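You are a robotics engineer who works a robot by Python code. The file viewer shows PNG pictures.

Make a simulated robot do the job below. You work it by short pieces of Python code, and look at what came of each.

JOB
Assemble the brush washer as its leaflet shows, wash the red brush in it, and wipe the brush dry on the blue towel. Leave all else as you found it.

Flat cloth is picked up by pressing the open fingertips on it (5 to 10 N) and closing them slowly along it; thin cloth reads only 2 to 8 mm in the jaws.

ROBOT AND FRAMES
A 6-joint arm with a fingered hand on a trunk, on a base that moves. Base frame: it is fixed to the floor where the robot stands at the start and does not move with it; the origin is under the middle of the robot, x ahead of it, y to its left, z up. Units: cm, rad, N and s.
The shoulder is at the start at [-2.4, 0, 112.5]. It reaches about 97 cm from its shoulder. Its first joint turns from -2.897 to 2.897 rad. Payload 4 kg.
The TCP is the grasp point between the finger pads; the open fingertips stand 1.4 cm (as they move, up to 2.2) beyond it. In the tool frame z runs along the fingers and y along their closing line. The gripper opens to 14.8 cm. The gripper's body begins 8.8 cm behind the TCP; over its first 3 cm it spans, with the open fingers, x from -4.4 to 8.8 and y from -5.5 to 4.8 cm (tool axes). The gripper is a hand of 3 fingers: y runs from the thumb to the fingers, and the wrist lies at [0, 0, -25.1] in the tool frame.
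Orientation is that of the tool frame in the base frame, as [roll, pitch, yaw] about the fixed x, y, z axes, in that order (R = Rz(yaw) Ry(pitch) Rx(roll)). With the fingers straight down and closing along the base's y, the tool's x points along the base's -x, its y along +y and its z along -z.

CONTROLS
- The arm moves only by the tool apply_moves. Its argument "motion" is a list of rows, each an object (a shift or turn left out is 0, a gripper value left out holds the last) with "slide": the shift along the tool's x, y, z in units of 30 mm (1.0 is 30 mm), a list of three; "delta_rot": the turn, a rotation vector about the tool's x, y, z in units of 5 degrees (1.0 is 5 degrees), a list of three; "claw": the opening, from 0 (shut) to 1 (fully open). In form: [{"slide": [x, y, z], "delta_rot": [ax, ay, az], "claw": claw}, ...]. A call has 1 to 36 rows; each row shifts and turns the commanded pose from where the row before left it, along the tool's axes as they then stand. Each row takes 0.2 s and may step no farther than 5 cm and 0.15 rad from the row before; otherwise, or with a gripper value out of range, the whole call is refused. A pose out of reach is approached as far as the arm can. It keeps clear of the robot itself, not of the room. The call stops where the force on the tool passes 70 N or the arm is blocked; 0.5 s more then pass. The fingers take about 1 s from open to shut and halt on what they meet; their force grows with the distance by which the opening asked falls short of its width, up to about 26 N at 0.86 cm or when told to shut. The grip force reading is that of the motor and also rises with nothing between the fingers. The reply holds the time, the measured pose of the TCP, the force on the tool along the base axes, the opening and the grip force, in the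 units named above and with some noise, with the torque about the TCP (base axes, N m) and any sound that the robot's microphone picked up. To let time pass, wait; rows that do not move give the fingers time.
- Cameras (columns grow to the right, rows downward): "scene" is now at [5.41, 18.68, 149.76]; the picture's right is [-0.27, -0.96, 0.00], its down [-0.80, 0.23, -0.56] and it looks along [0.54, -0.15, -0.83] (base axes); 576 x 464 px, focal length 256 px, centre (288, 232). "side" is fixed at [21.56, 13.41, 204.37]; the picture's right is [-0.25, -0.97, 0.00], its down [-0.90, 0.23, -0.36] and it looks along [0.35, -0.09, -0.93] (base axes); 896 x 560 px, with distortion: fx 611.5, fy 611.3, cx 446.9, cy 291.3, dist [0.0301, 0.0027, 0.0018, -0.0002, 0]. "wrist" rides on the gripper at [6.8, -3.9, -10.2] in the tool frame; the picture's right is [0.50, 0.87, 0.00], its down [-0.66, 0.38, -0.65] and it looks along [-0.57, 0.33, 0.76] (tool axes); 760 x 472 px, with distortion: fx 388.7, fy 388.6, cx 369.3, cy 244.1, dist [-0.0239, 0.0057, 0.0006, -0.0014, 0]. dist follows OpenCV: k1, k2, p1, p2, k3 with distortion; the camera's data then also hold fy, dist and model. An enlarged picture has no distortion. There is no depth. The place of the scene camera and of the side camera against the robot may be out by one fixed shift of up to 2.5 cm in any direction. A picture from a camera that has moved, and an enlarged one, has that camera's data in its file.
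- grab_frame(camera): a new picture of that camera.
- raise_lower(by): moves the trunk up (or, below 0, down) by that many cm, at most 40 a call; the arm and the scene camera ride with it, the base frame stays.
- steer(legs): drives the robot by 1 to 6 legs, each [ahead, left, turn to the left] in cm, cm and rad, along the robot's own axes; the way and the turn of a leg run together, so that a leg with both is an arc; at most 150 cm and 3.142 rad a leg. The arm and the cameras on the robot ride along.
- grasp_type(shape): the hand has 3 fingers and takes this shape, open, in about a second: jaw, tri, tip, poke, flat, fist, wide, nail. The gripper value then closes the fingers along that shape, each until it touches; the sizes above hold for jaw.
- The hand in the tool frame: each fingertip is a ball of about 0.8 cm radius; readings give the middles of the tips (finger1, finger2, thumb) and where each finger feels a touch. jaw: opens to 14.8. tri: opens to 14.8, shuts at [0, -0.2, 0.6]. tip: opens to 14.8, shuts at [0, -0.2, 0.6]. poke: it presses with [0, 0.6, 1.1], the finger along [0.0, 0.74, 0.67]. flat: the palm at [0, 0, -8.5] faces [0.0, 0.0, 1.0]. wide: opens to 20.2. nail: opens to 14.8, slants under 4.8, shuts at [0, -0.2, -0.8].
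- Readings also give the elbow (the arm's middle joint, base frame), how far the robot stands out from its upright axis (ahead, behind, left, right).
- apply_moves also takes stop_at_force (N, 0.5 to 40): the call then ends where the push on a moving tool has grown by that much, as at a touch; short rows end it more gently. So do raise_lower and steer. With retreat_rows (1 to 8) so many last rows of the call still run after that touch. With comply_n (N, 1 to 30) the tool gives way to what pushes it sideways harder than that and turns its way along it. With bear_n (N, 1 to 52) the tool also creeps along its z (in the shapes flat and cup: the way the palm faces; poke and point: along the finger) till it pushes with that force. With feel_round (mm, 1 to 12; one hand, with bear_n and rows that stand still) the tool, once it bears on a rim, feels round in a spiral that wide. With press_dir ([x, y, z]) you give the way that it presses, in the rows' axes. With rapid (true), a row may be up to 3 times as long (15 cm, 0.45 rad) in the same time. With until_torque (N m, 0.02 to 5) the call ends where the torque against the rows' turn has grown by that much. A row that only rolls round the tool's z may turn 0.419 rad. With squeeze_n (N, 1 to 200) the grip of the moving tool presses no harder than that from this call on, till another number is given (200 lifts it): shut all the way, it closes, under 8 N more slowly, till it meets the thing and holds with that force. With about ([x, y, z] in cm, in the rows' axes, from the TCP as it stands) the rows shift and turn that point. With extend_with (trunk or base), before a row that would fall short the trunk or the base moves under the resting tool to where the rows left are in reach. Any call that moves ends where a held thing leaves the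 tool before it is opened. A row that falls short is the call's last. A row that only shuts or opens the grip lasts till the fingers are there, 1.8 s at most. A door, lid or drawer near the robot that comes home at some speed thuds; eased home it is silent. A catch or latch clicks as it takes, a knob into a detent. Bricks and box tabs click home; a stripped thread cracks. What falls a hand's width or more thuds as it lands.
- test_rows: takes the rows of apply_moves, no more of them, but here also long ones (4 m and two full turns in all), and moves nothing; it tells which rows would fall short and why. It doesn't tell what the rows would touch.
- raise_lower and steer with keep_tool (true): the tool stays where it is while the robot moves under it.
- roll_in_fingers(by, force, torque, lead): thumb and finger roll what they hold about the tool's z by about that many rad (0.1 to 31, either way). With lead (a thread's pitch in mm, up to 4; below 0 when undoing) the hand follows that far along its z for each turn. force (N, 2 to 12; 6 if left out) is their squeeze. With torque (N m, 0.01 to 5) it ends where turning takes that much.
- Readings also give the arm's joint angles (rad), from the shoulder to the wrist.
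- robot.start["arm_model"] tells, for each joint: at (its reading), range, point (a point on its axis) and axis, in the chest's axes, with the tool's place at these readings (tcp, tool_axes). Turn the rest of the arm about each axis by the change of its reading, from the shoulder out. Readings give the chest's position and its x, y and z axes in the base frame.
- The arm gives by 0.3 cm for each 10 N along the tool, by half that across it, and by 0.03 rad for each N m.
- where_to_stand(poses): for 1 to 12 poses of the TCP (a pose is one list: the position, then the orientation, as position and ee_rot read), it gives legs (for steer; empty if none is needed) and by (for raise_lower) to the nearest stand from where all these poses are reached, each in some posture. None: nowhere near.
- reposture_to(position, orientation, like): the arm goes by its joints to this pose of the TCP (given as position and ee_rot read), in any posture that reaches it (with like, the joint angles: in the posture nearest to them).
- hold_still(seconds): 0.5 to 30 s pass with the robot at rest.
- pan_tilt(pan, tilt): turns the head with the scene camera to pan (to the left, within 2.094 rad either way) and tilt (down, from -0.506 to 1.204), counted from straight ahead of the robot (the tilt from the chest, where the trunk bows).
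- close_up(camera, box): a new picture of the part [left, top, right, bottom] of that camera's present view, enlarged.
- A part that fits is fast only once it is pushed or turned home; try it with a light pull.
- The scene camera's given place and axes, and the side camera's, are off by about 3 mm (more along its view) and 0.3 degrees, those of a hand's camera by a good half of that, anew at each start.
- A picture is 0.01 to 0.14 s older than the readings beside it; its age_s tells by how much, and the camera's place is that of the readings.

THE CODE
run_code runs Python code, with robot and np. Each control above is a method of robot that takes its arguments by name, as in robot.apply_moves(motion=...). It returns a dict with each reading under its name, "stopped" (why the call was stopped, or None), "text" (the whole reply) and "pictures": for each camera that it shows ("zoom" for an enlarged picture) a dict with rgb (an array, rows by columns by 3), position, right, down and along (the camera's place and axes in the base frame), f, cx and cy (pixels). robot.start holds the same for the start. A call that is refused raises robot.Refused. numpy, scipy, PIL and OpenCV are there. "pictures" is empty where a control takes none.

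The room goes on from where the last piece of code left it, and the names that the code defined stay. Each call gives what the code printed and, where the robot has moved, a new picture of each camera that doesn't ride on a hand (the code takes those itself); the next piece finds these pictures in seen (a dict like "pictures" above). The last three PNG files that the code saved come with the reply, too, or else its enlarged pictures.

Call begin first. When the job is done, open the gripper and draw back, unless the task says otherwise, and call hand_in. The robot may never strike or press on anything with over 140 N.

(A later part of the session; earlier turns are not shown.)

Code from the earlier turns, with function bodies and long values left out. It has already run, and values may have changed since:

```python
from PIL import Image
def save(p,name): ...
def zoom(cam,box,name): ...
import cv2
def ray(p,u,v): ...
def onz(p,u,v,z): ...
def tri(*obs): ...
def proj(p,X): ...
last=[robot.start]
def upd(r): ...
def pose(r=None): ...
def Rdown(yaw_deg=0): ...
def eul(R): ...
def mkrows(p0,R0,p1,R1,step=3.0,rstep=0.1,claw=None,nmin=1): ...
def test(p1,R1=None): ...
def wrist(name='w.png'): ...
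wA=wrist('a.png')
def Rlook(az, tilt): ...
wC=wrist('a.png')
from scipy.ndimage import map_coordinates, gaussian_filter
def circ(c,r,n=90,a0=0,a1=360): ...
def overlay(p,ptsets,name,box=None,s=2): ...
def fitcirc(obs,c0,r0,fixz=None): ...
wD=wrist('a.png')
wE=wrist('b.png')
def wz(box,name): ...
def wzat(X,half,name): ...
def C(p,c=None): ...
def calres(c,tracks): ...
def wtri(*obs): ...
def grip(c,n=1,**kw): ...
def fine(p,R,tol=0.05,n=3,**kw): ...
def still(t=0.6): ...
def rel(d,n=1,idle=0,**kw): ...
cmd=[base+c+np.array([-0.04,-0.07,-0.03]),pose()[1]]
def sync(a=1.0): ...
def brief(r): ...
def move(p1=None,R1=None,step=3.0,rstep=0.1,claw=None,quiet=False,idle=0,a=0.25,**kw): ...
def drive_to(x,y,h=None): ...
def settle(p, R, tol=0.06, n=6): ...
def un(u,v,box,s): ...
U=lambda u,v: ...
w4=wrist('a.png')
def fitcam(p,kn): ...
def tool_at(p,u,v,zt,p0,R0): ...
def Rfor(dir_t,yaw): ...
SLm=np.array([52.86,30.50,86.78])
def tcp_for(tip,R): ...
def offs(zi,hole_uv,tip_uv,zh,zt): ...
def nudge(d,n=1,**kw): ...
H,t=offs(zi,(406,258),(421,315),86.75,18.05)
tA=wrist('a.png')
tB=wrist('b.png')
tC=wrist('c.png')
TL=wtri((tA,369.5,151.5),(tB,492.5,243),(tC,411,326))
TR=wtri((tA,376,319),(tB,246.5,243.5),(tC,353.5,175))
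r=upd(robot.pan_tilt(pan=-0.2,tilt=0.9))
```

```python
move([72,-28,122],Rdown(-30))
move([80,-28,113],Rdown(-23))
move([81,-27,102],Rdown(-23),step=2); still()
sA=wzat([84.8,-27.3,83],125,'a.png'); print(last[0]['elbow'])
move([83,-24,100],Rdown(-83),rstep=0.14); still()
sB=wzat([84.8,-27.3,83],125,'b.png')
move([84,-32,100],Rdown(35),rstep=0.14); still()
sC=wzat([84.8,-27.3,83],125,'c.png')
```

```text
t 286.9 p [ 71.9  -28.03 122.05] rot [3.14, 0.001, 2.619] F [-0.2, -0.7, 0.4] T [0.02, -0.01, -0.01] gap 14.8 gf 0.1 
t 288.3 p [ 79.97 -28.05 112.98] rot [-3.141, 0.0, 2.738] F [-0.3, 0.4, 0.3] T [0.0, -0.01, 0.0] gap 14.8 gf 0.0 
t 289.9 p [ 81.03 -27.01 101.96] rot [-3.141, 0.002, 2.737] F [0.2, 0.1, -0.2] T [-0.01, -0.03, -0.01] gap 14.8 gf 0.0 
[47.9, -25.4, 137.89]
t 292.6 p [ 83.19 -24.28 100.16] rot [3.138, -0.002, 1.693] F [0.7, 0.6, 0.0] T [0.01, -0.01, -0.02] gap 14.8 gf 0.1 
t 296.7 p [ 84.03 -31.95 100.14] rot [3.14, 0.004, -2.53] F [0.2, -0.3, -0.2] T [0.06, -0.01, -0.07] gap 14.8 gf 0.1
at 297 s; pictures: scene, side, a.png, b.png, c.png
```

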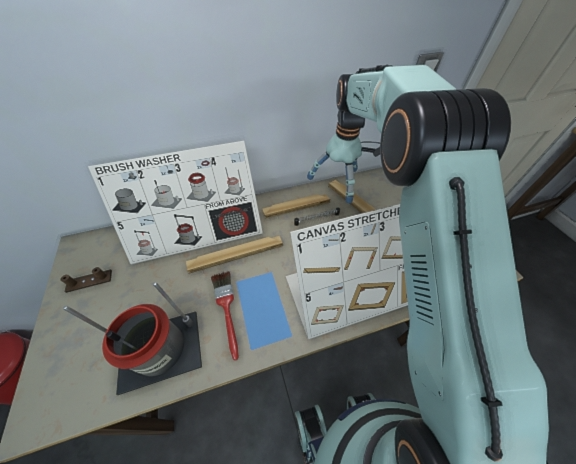

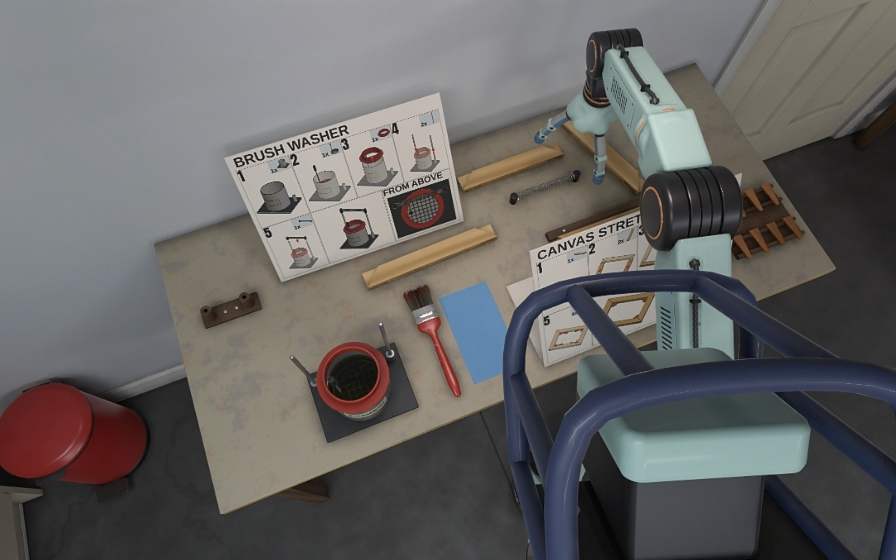

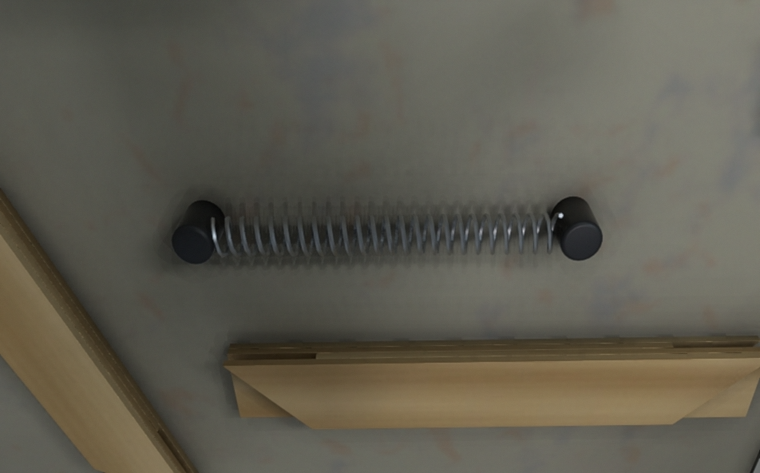

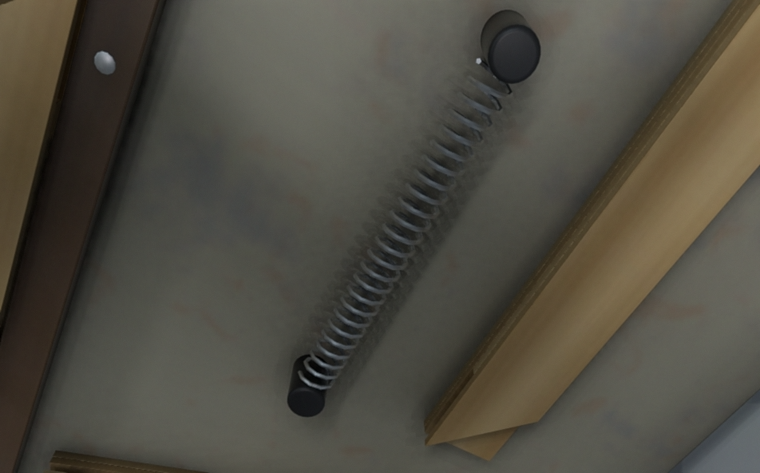

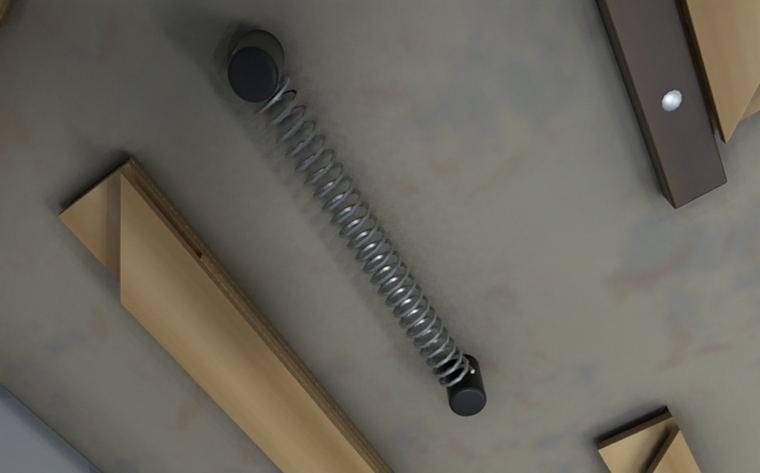

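```python
cL=wtri((sA,581.5,242),(sB,515,54),(sC,467.5,402)); cR=wtri((sA,193,245),(sB,306,402),(sC,253,75)); print(cL,cR,np.linalg.norm(cL[0]-cR[0]))
cL=cL[0]; cR=cR[0]
print('bar corner top',wtri((sA,226,366),(sB,428,444),(sC,121,173)))
print('bar edge',onz(C(sA),400,362,83.3),onz(C(sA),400,341,81.8))
mid=(cL+cR)/2; u=(cL-cR)/np.linalg.norm(cL-cR); print(mid,np.degrees(np.arctan2(u[1],u[0])))
# coil height: intersect the centre line with the vertical plane through the caps
n=np.cross(u,[0,0,1.])
for p,(a,b) in [(sA,(390,235)),(sA,(390,217)),(sA,(390,254)),(sA,(575,214)),(sB,(403,232)),(sC,(362,238))]:
    o,d=ray(C(p),a,b); t=((mid-o)@n)/(d@n); print(o+t*d, t/p['f'])
overlay(C(sA),[circ(cL,0.8,30),circ(cR,0.8,30),circ([*cL[:2],81.8],0.8,30),circ([*cR[:2],81.8],0.8,30)],'a.png',s=1.5)
```

```text
(array([ 84.19, -19.56,  84.31]), [0.09, 0.06, 0.04]) (array([ 86.15, -35.22,  84.28]), [0.15, 0.11, 0.05]) 15.780466117950285
bar corner top (array([ 92.39, -34.32,  83.54]), [0.17, 0.13, 0.06])
bar edge [ 91.26 -26.07  83.3 ] [ 91.03 -26.1   81.8 ]
[ 85.17 -27.39  84.3 ] 97.14365538970354
[ 85.14 -27.18  83.3 ] 0.04346204317588863
[ 85.14 -27.21  81.41] 0.04587419259672609
[ 85.14 -27.15  85.11] 0.04116676826976061
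[ 84.14 -19.22  81.25] 0.047154022809381586
[ 85.08 -26.67  83.75] 0.04013570704801333
[ 85.31 -28.54  84.08] 0.0399522382536907
at 297 s; pictures: a.png
```

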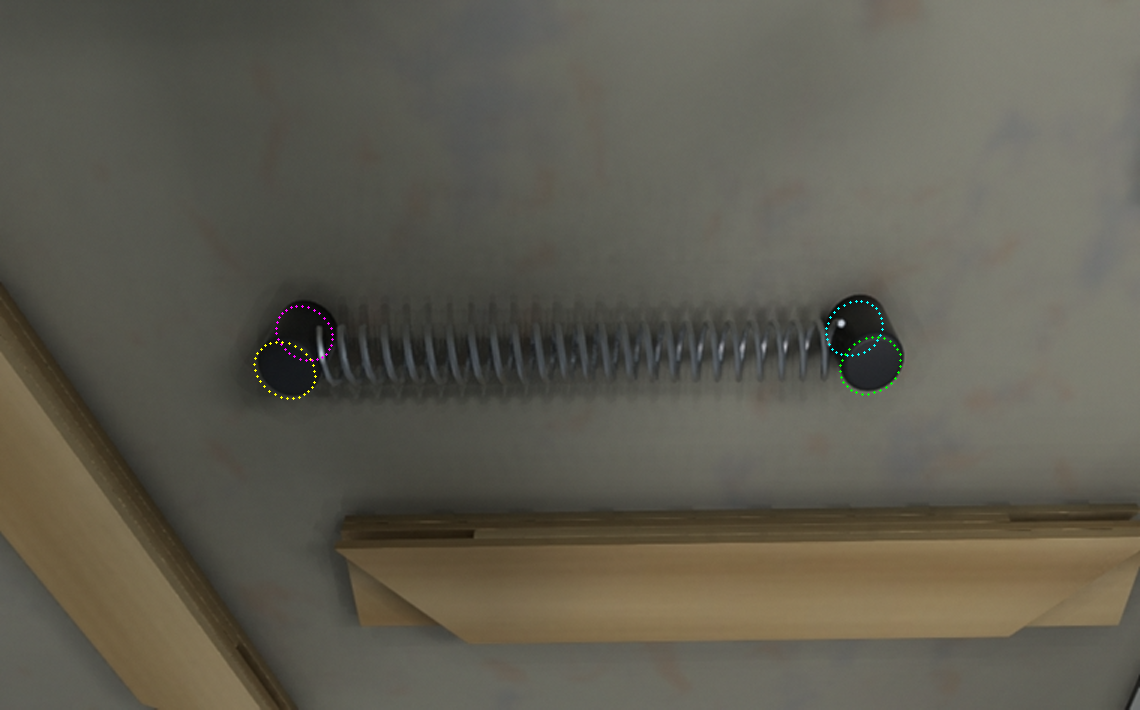

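```python
Rs=Rdown(-82.9)
G=np.array([mid[0],mid[1],83.9])+Rs@np.array([0,0.5,0])
grip(0.42)
move([G[0],G[1],95],Rs,rstep=0.14)
move([G[0],G[1],88],Rs,step=1.5); still(0.5)
w=wrist('a.png'); overlay(C(w),[circ(cL,0.85,30),circ(cR,0.85,30)],'a.png',s=1.3)
r=move(G,Rs,step=0.7,stop_at_force=4); still(0.5)
w1=wrist('b.png'); print(last[0]['elbow'])
```

```text
t 299.3 p [ 84.04 -31.96 100.14] rot [3.138, 0.004, -2.53] F [-0.01, 0.05, -0.05] T [-0.02, -0.01, 0.01] gap 5.74 gf 0.1 
   tips [[2.79, 1.64, 0.53], [-2.82, 1.55, 0.44], [-0.03, -3.71, 0.47]] {}
t 302.9 p [ 85.6  -27.22  94.85] rot [-3.141, -0.002, 1.698] F [-0.1, -0.4, -0.5] T [0.0, 0.0, -0.01] gap 6.27 gf 0.0 
t 304.4 p [ 85.67 -27.35  87.97] rot [-3.139, -0.002, 1.698] F [0.1, 0.6, 0.0] T [0.02, 0.0, 0.04] gap 6.27 gf 0.0 
t 306.9 p [ 85.65 -27.34  83.94] rot [-3.139, -0.002, 1.698] F [1.7, 0.0, -0.3] T [0.03, -0.01, 0.02] gap 6.27 gf 0.0 
[55.41, -25.74, 125.79]
at 307 s; pictures: scene, side, a.png, b.png
```

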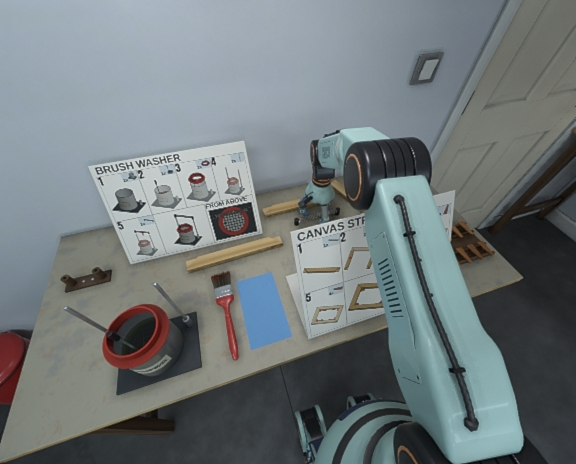

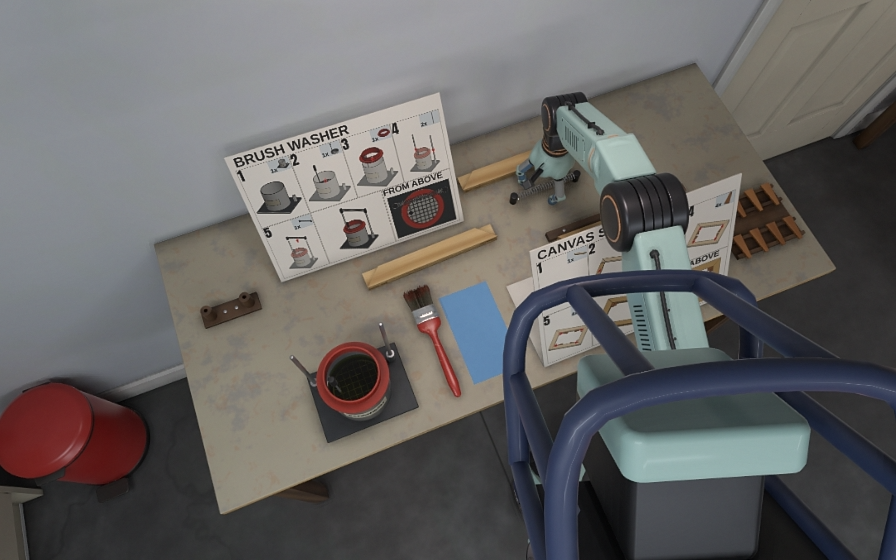

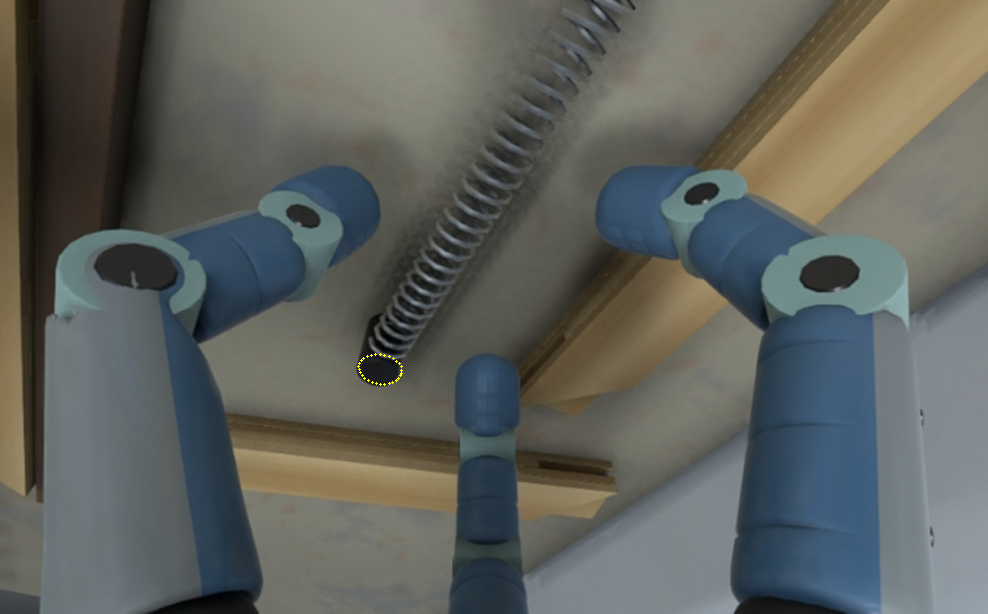

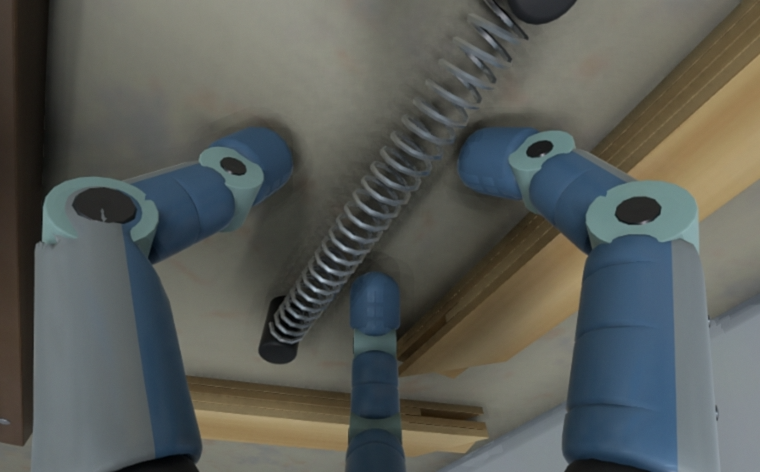

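```python
G2=G+Rs@np.array([1.5,0,0])
move(G2,Rs,step=0.7,stop_at_force=4); settle(G2,Rs,tol=0.1,n=3); still(0.5)
w1=wrist('a.png'); pg,Rg_=pose()
r=upd(robot.apply_moves(motion=[{'claw':0.35},{'claw':0.29},{'claw':0.23},{'claw':0.18},{'claw':0.12},{'claw':0.05},{},{}],squeeze_n=14)); brief(r); print(r['fingertips'],r.get('touch'))
w2=wrist('b.png')
r=move(G2+[0,0,4],Rs,step=0.7); r=still(1.0); brief(r); print(r['fingertips'],r.get('touch'))
w3=wrist('c.png')
```

```text
t 308.4 p [ 85.51 -25.74  84.01] rot [-3.139, -0.002, 1.696] F [-0.8, -0.4, 0.1] T [0.01, 0.03, 0.02] gap 6.27 gf 0.0 
t 309.5 p [ 85.41 -25.85  84.08] rot [3.133, 0.0, 1.692] F [0.4, 0.0, 0.1] T [-0.01, 0.02, 0.0] gap 6.27 gf 0.1 
t 313.3 p [ 85.41 -25.83  84.06] rot [3.136, 0.0, 1.692] F [0.02, -0.08, 0.03] T [-0.01, -0.02, 0.02] gap 1.54 gf 14.3 
[[0.55, 0.18, 0.1], [-0.49, 0.22, 0.07], [-0.02, -0.95, 0.21]] None
t 314.9 p [ 85.46 -25.94  87.88] rot [3.136, 0.0, 1.692] F [0.4, -0.8, -0.8] T [0.03, -0.02, -0.02] gap 0.75 gf 1.8 
t 315.9 p [ 85.46 -25.94  87.85] rot [3.136, 0.0, 1.692] F [0.04, -0.25, -0.43] T [0.03, -0.01, -0.01] gap 0.47 gf 0.8 
[[0.81, 0.49, 0.61], [-0.79, 0.38, 0.58], [0.02, -1.1, 0.63]] [None, [-1.07, 0.14, -0.18], [-0.37, -1.11, -0.55]]
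at 316 s; pictures: scene, side, a.png, b.png, c.png
```

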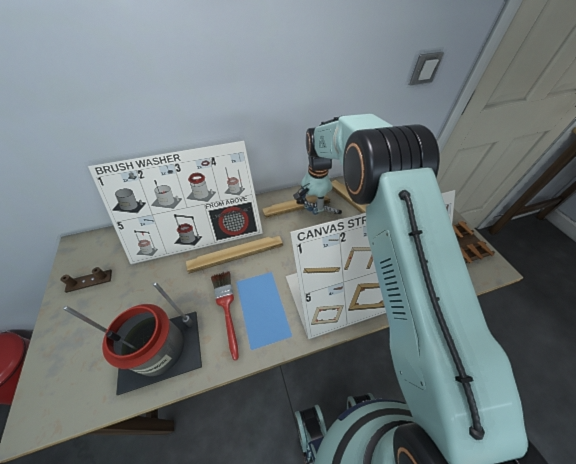

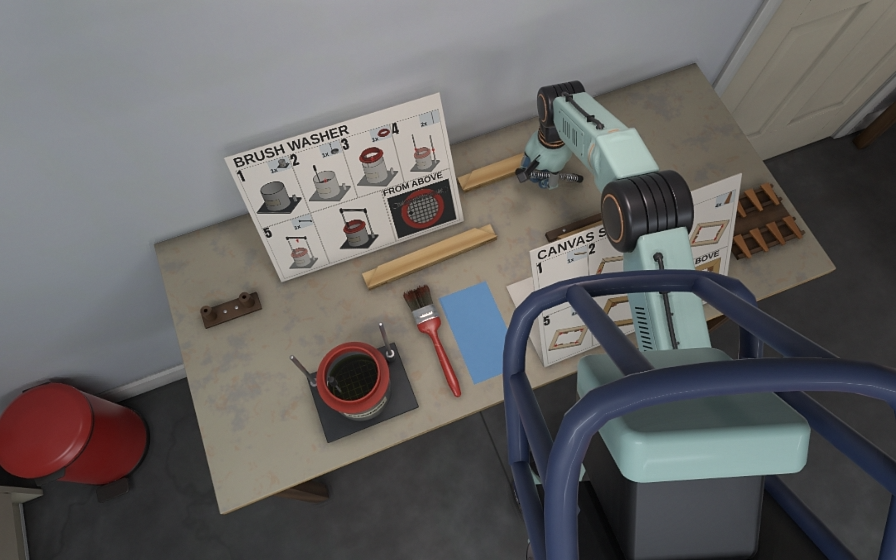

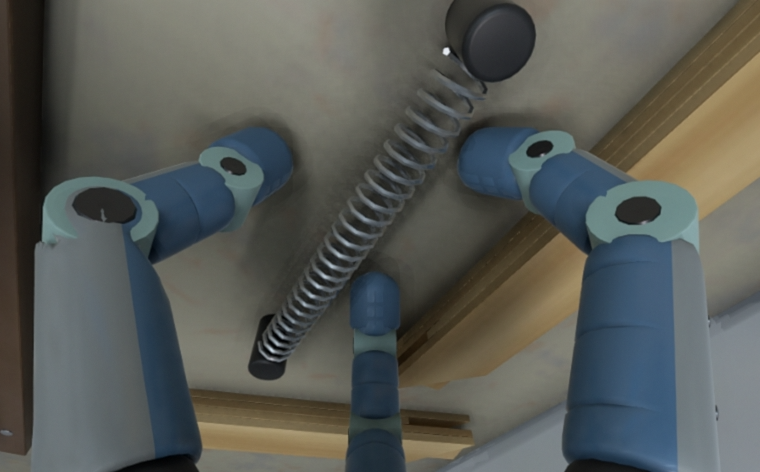

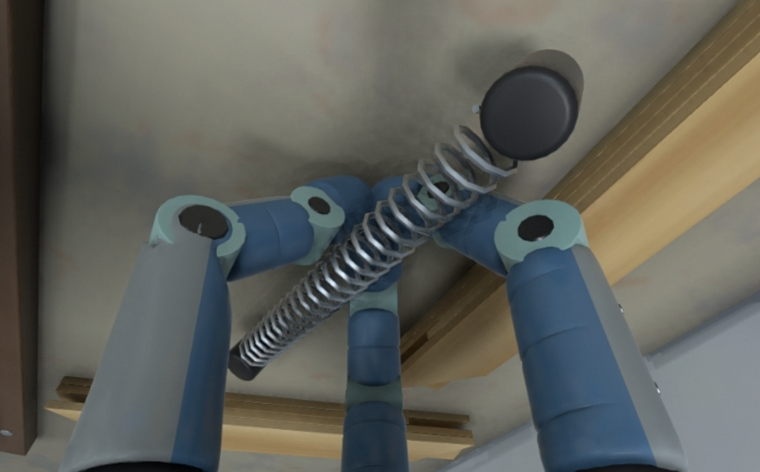

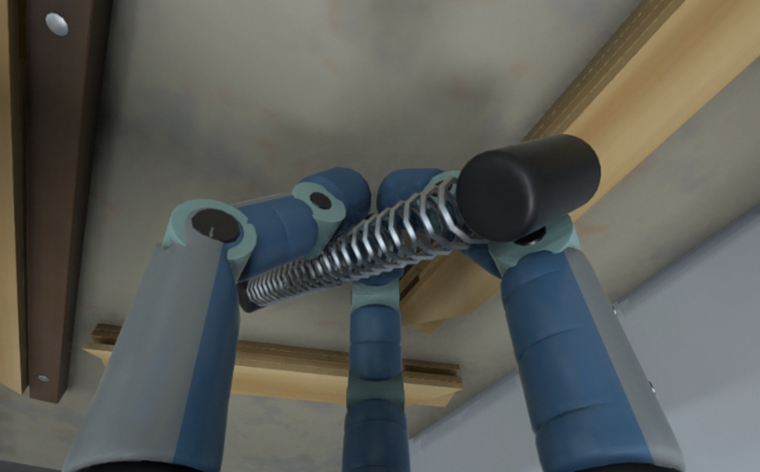

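```python
a1=zoom('side',[500,135,610,215],'a.png')
a2=zoom('scene',[280,175,360,235],'b.png')
w4=wrist('c.png')
```

```text
at 316 s; pictures: a.png, b.png, c.png
```

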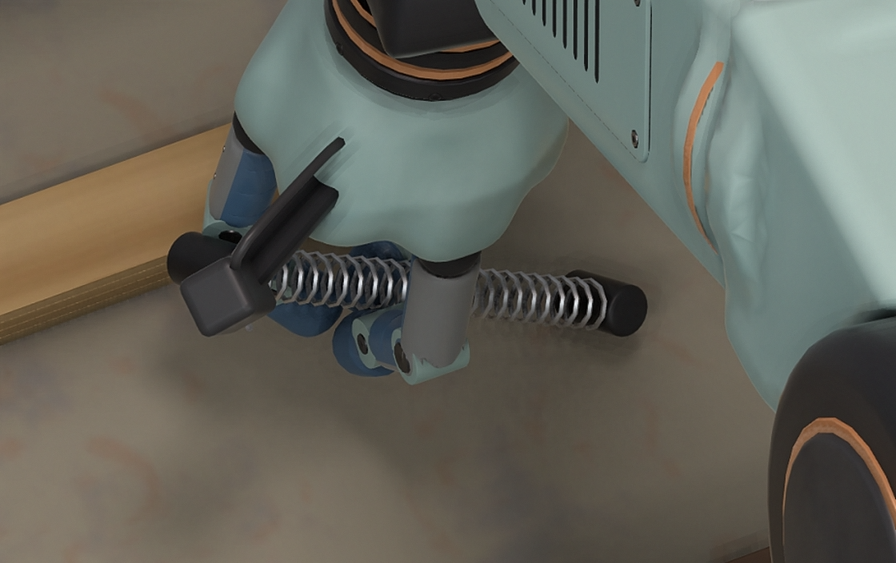

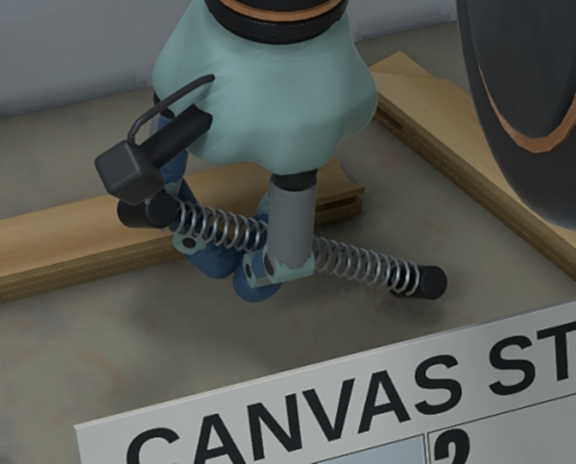

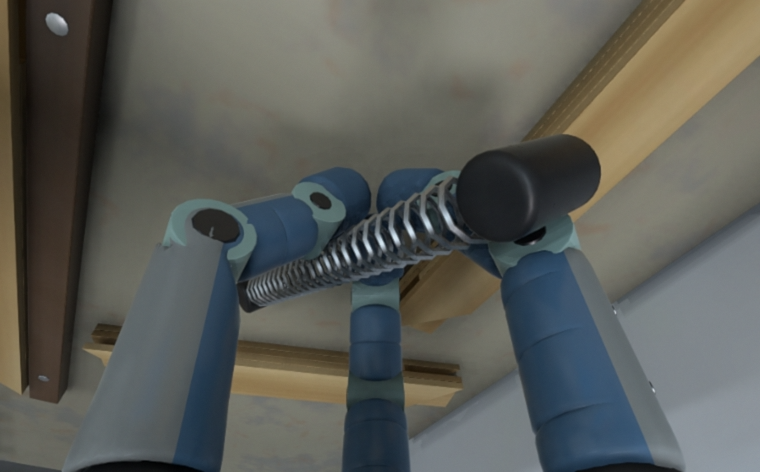

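```python
r=nudge([0,0,-2.0],8,stop_at_force=3); w=wrist('a.png')
r=nudge([0,0,-2.1],10,stop_at_force=3); still(0.5); w=wrist('b.png'); print(last[0]['fingertips'],last[0].get('touch'))
a1=zoom('side',[500,135,610,215],'c.png')
```

```text
t 317.8 p [ 85.51 -25.89  85.85] rot [3.136, 0.0, 1.692] F [0.6, -0.9, -0.6] T [0.02, 0.01, 0.02] gap 0.61 gf 0.5 
t 320.1 p [ 85.45 -25.88  83.9 ] rot [3.136, 0.0, 1.692] F [-0.6, 0.4, 0.5] T [0.0, -0.03, 0.0] gap 0.64 gf 0.6 
[[0.93, 0.51, 0.57], [-0.88, 0.51, 0.61], [0.02, -1.1, 0.63]] None
at 321 s; pictures: scene, side, a.png, b.png, c.png
```

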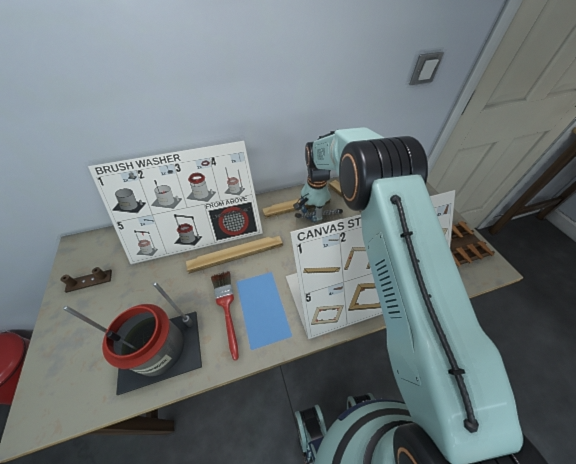

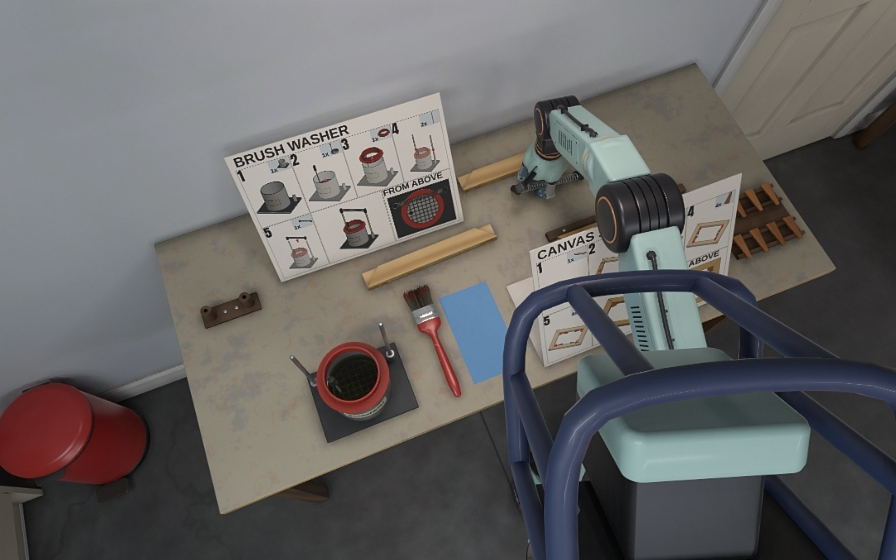

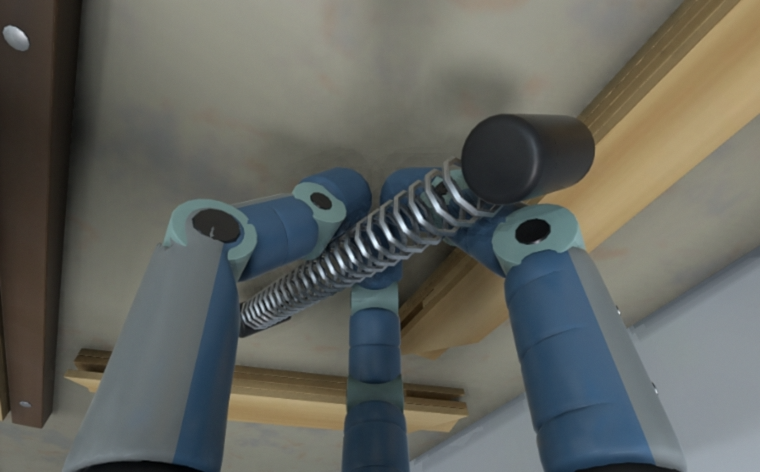

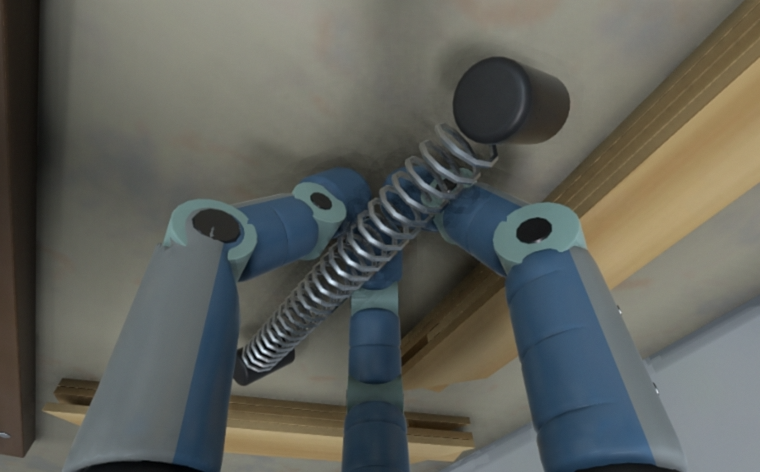

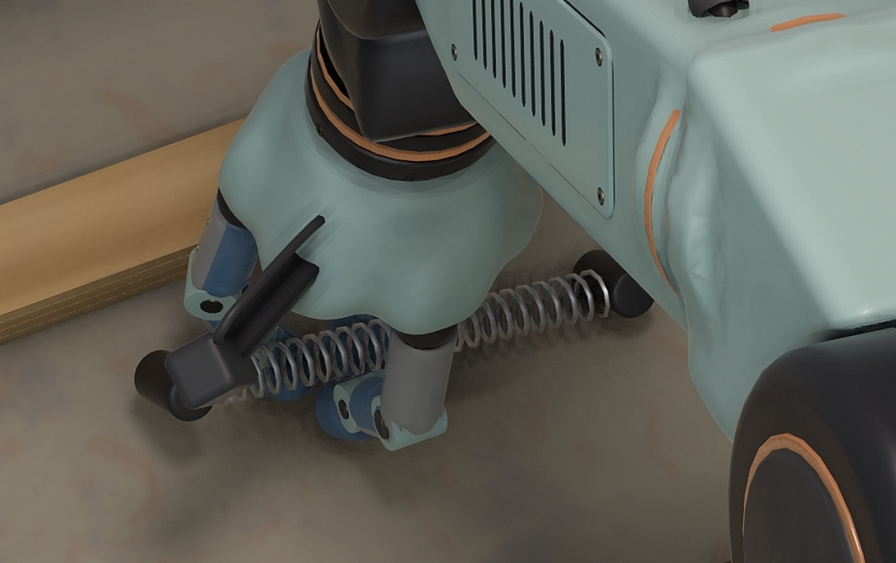

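```python
r=nudge([0,0,-0.5],5,stop_at_force=2)
w=wrist('a.png')
ey=Rs[:,1]
def opn(c,dy,n=1,c0=None):
    p0,R0=pose()
    rows=[{'slide':(R0.T@(ey*dy)/n/3).tolist(),'claw':float(c0+(c-c0)*(i+1)/n)} for i in range(n)]
    r=upd(robot.apply_moves(motion=rows+[{}])); cmd[0]=cmd[0]+ey*dy; sync(0.2); brief(r); print(r['fingertips'],r.get('touch')); return r
opn(0.14,0.35,3,0.05)
w=wrist('b.png')
a1=zoom('side',[500,145,610,225],'c.png')
```

```text
t 322.2 p [ 85.66 -25.73  83.46] rot [3.136, 0.0, 1.692] F [0.4, -0.4, 0.7] T [-0.03, 0.01, -0.03] gap 0.7 gf 0.5 STOP: stopped in row 5: the force on the tool changed by as much as was asked; the commanded pos
t 323.1 p [ 85.84 -25.73  83.58] rot [3.136, 0.0, 1.692] F [-0.3, -0.9, 1.0] T [-0.03, -0.02, 0.02] gap 2.11 gf 0.0 
[[1.55, 0.96, 0.61], [-1.53, 0.94, 0.57], [-0.01, -1.89, 0.59]] None
at 323 s; pictures: scene, side, a.png, b.png, c.png
```

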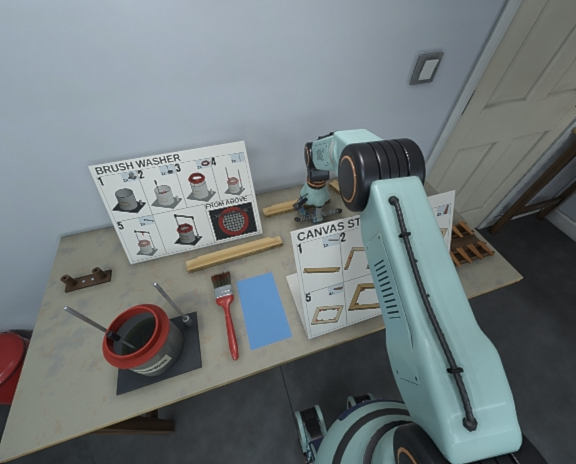

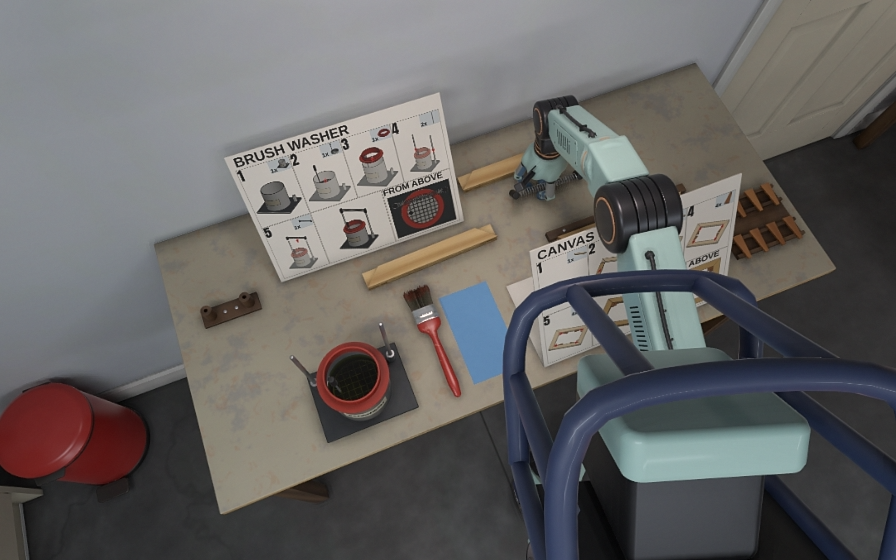

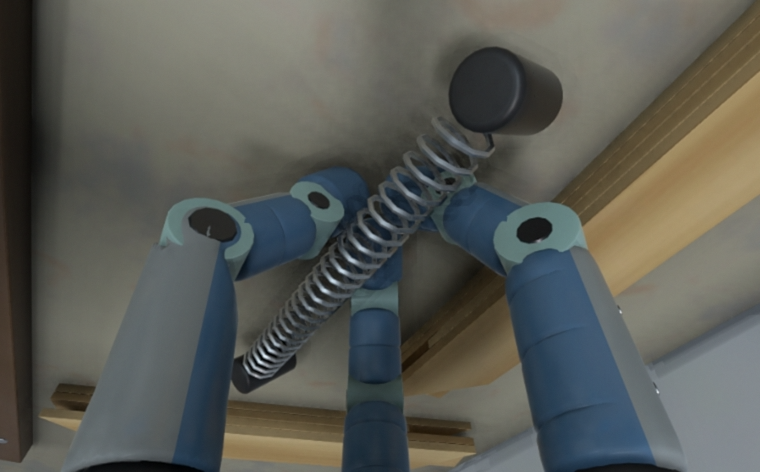

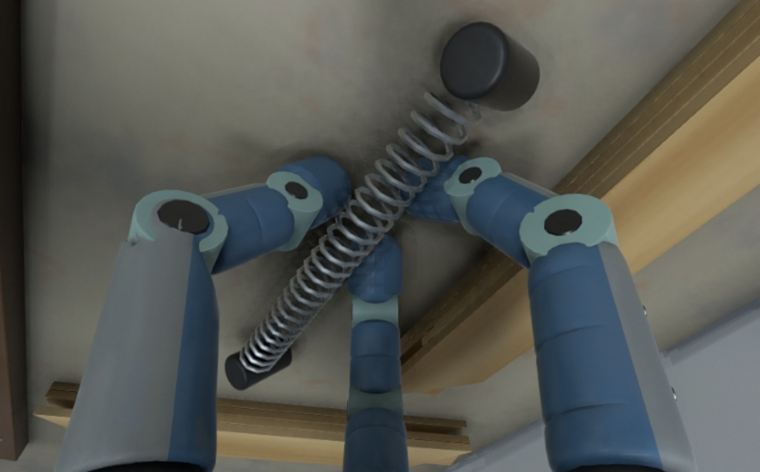

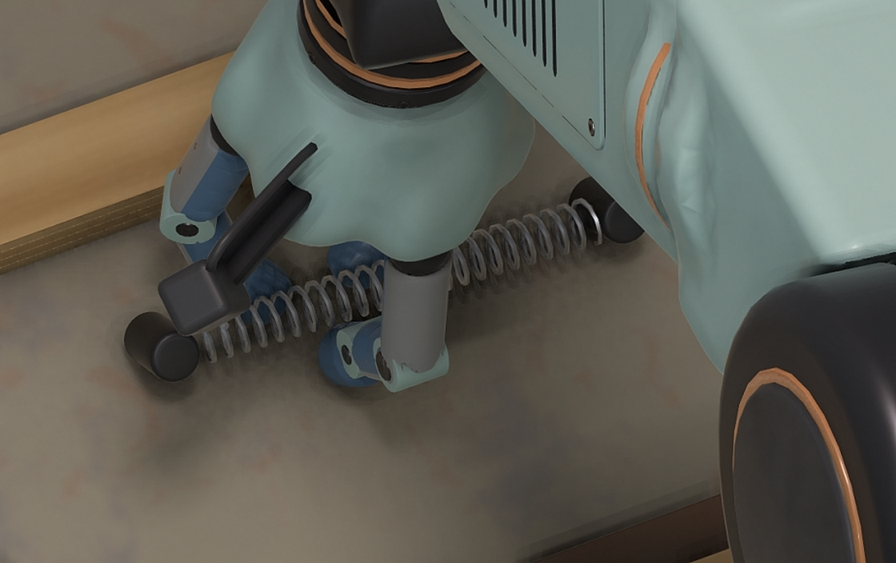

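```python
opn(0.21,0.9,5,0.14)
w=wrist('a.png')
opn(0.28,0.9,5,0.21)
w=wrist('b.png')
a1=zoom('side',[500,145,610,225],'c.png')
```

```text
t 324.6 p [ 86.79 -25.57  83.5 ] rot [3.136, 0.0, 1.692] F [-0.8, 0.1, -0.2] T [0.0, 0.06, -0.01] gap 3.17 gf 0.1 
[[2.02, 1.18, 0.57], [-1.96, 1.24, 0.53], [-0.06, -2.4, 0.61]] None
t 326.3 p [ 87.66 -25.65  83.45] rot [3.136, 0.0, 1.692] F [0.6, -0.1, 0.0] T [0.01, 0.01, 0.04] gap 3.85 gf 0.0 
[[1.93, 1.13, 0.38], [-1.94, 1.16, 0.33], [-0.02, -2.47, 0.46]] None
at 326 s; pictures: scene, side, a.png, b.png, c.png
```

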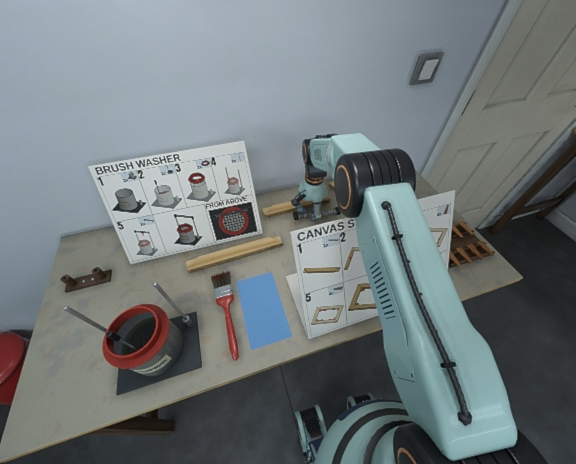

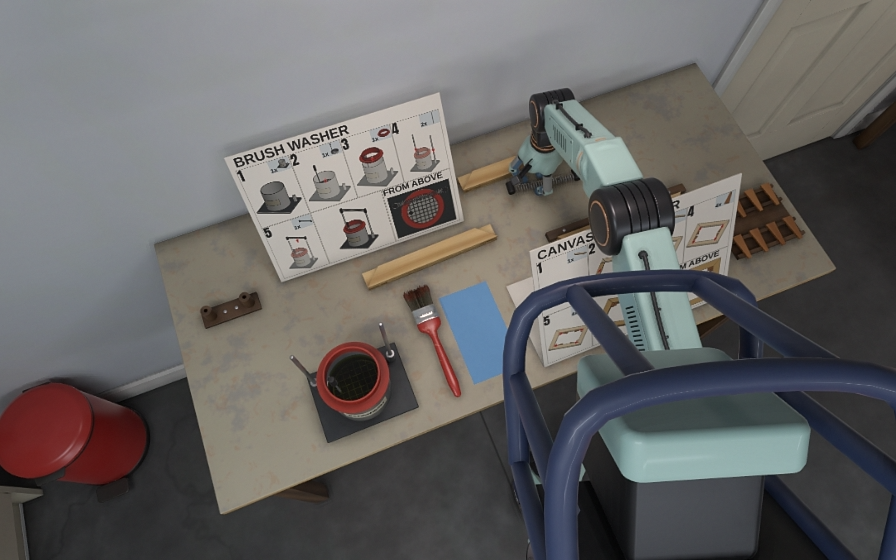

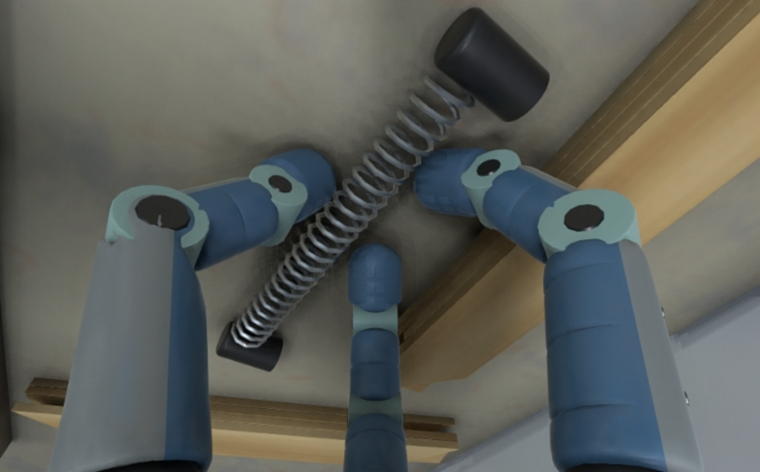

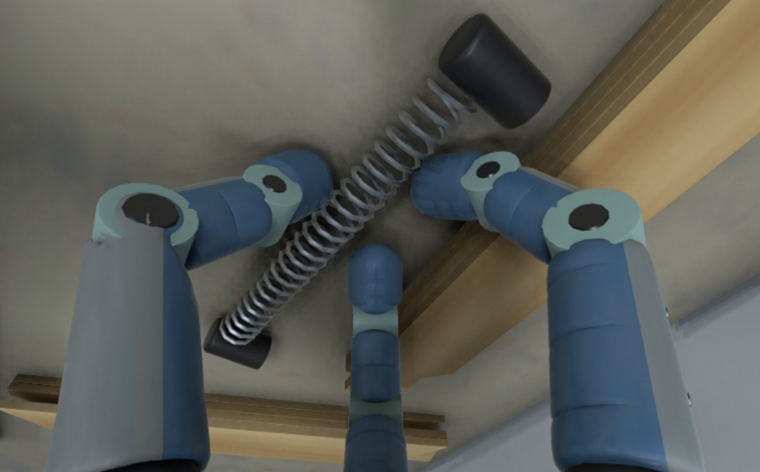

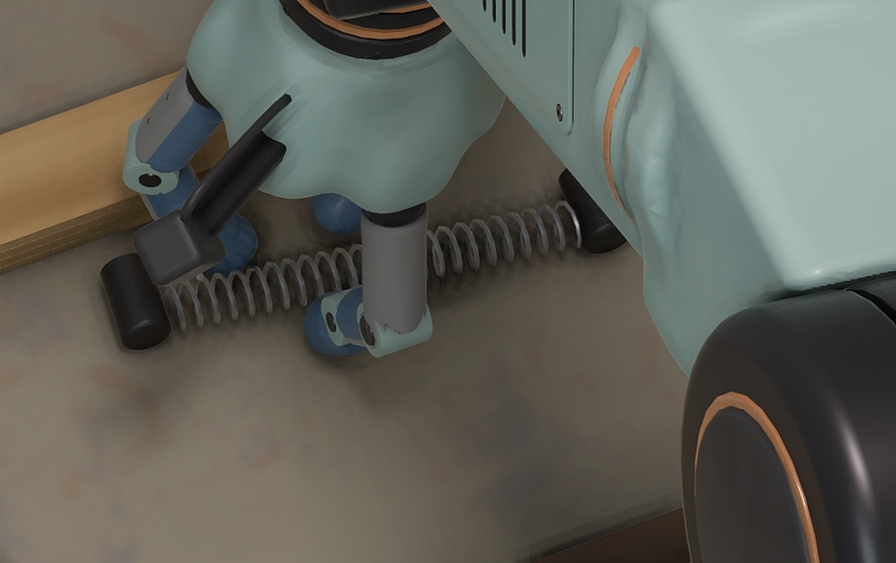

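```python
r=still(0.8); print(r['fingertips'])
r=nudge([-0.35,0,0],2)
r=nudge([0,0,-1.0],12,stop_at_force=5); r=still(0.5); brief(r); print(r['fingertips'],r.get('touch'))
r=nudge([0,0,0.6],2)
r=nudge([0,0,5],4); still(0.5)
s1=wrist('a.png')
print('rear table',onz(C(wD),480,377,75),onz(C(wD),590,313,0), wtri((wD,590,313),(wE,590,263)))
```

```text
[[2.48, 1.44, 0.56], [-2.42, 1.38, 0.6], [0.03, -2.86, 0.62]]
t 327.8 p [ 87.24 -25.65  83.52] rot [3.135, 0.001, 1.692] F [-0.6, -0.5, -0.4] T [0.02, -0.01, -0.01] gap 4.19 gf 0.0 
t 329.4 p [ 87.27 -25.61  83.61] rot [3.138, 0.0, 1.691] F [-0.3, -0.2, 2.0] T [-0.04, 0.02, 0.06] gap 4.0 gf 0.0 STOP: stopped in row 6: the force on the tool changed by as much as was asked; the commanded pos
t 330.0 p [ 87.29 -25.61  83.61] rot [3.138, 0.002, 1.691] F [-0.46, 0.46, 2.04] T [-0.05, 0.02, -0.01] gap 4.09 gf 0.1 
[[2.48, 1.44, 0.56], [-2.51, 1.45, 0.69], [-0.02, -2.92, 0.68]] [None, [-2.46, 1.31, 1.49], [0.12, -3.05, 1.58]]
t 330.7 p [ 87.24 -25.72  84.06] rot [3.138, 0.0, 1.691] F [1.4, -1.0, -0.8] T [0.01, -0.03, 0.01] gap 4.09 gf 0.0 
t 332.0 p [ 87.24 -25.49  89.04] rot [3.138, 0.0, 1.691] F [0.9, -0.5, 0.1] T [0.01, 0.0, 0.03] gap 4.09 gf 0.0 
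rear table [-48.11 -43.85  75.  ] [-103.6  -136.15    0.  ] (array([ 13.04, -32.86, 109.04]), [5.38, 5.38])
at 332 s; pictures: scene, side, a.png
```

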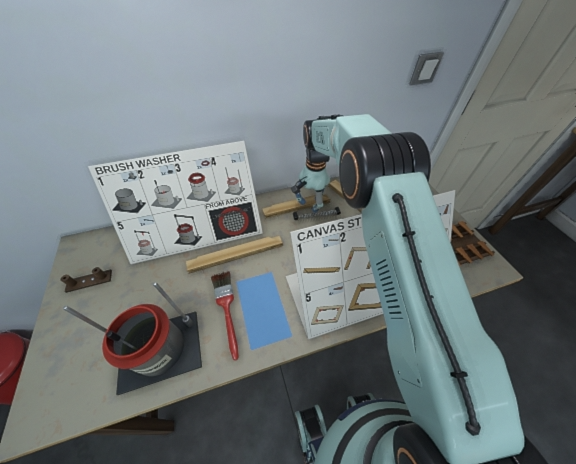

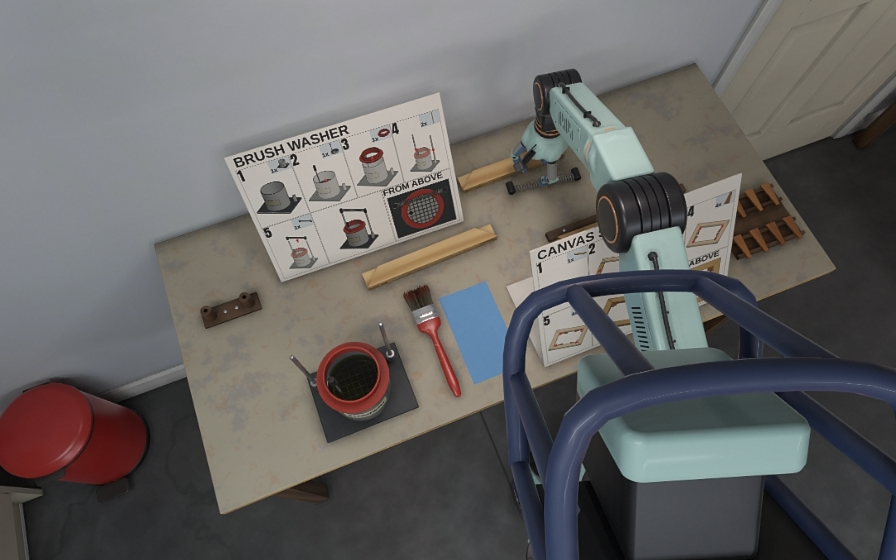

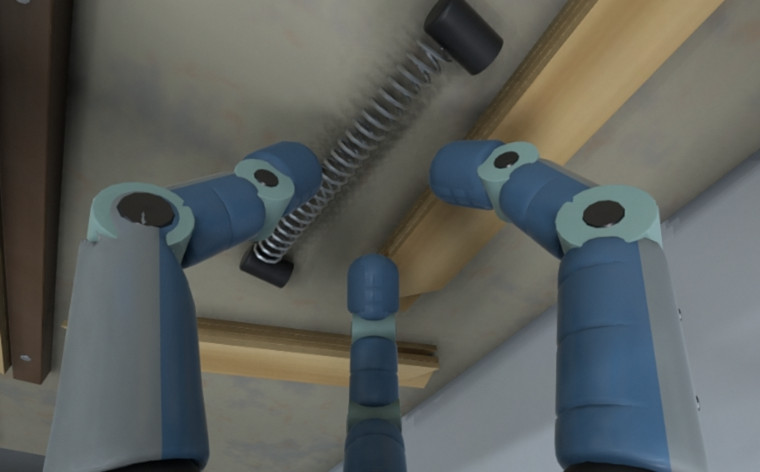

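```python
def ortho(p,x0,x1,y0,y1,z,res=0.05):
    xs=np.arange(x1,x0,-res); ys=np.arange(y1,y0,-res)
    X,Y=np.meshgrid(xs,ys,indexing='ij'); P=np.stack([X.ravel(),Y.ravel(),np.full(X.size,z)],1)
    uv=proj(p,P).astype(np.float32)
    return cv2.remap(np.asarray(p['rgb']).astype(np.uint8),uv[:,0].reshape(X.shape),uv[:,1].reshape(X.shape),cv2.INTER_LINEAR)
def feat(im):
    im=im.astype(float); g=im[...,0]/(im[...,2]+1); g=gaussian_filter(g,3)-gaussian_filter(g,20); return (g-g.mean())/g.std()
for z in np.arange(81.0,83.1,0.25):
    f=[feat(ortho(C(p),77.5,82.5,-33,-23,z)) for p in (sA,sB,sC)]
    print(round(z,2),[round(float((f[i]*f[j]).mean()),3) for i,j in [(0,1),(0,2),(1,2)]])
print('towel',wtri((tA,436,252),(tB,196,175),(wC,170,310),(wA,146,165)))
s1z=wz([200,0,560,300],'b.png')
Image.fromarray(ortho(C(s1z),82,93,-38,-16,82.97,0.025)).save('a.png')
```

```text
81.0 [0.07, 0.276, 0.227]
81.25 [0.149, 0.377, 0.391]
81.5 [0.266, 0.477, 0.578]
81.75 [0.453, 0.588, 0.745]
82.0 [0.647, 0.63, 0.768]
82.25 [0.792, 0.612, 0.626]
82.5 [0.81, 0.509, 0.419]
82.75 [0.701, 0.376, 0.211]
83.0 [0.569, 0.266, 0.06]
towel (array([65.51,  2.34, 81.7 ]), [0.11, 0.07, 0.03, 0.08])
at 332 s; pictures: b.png, a.png
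```

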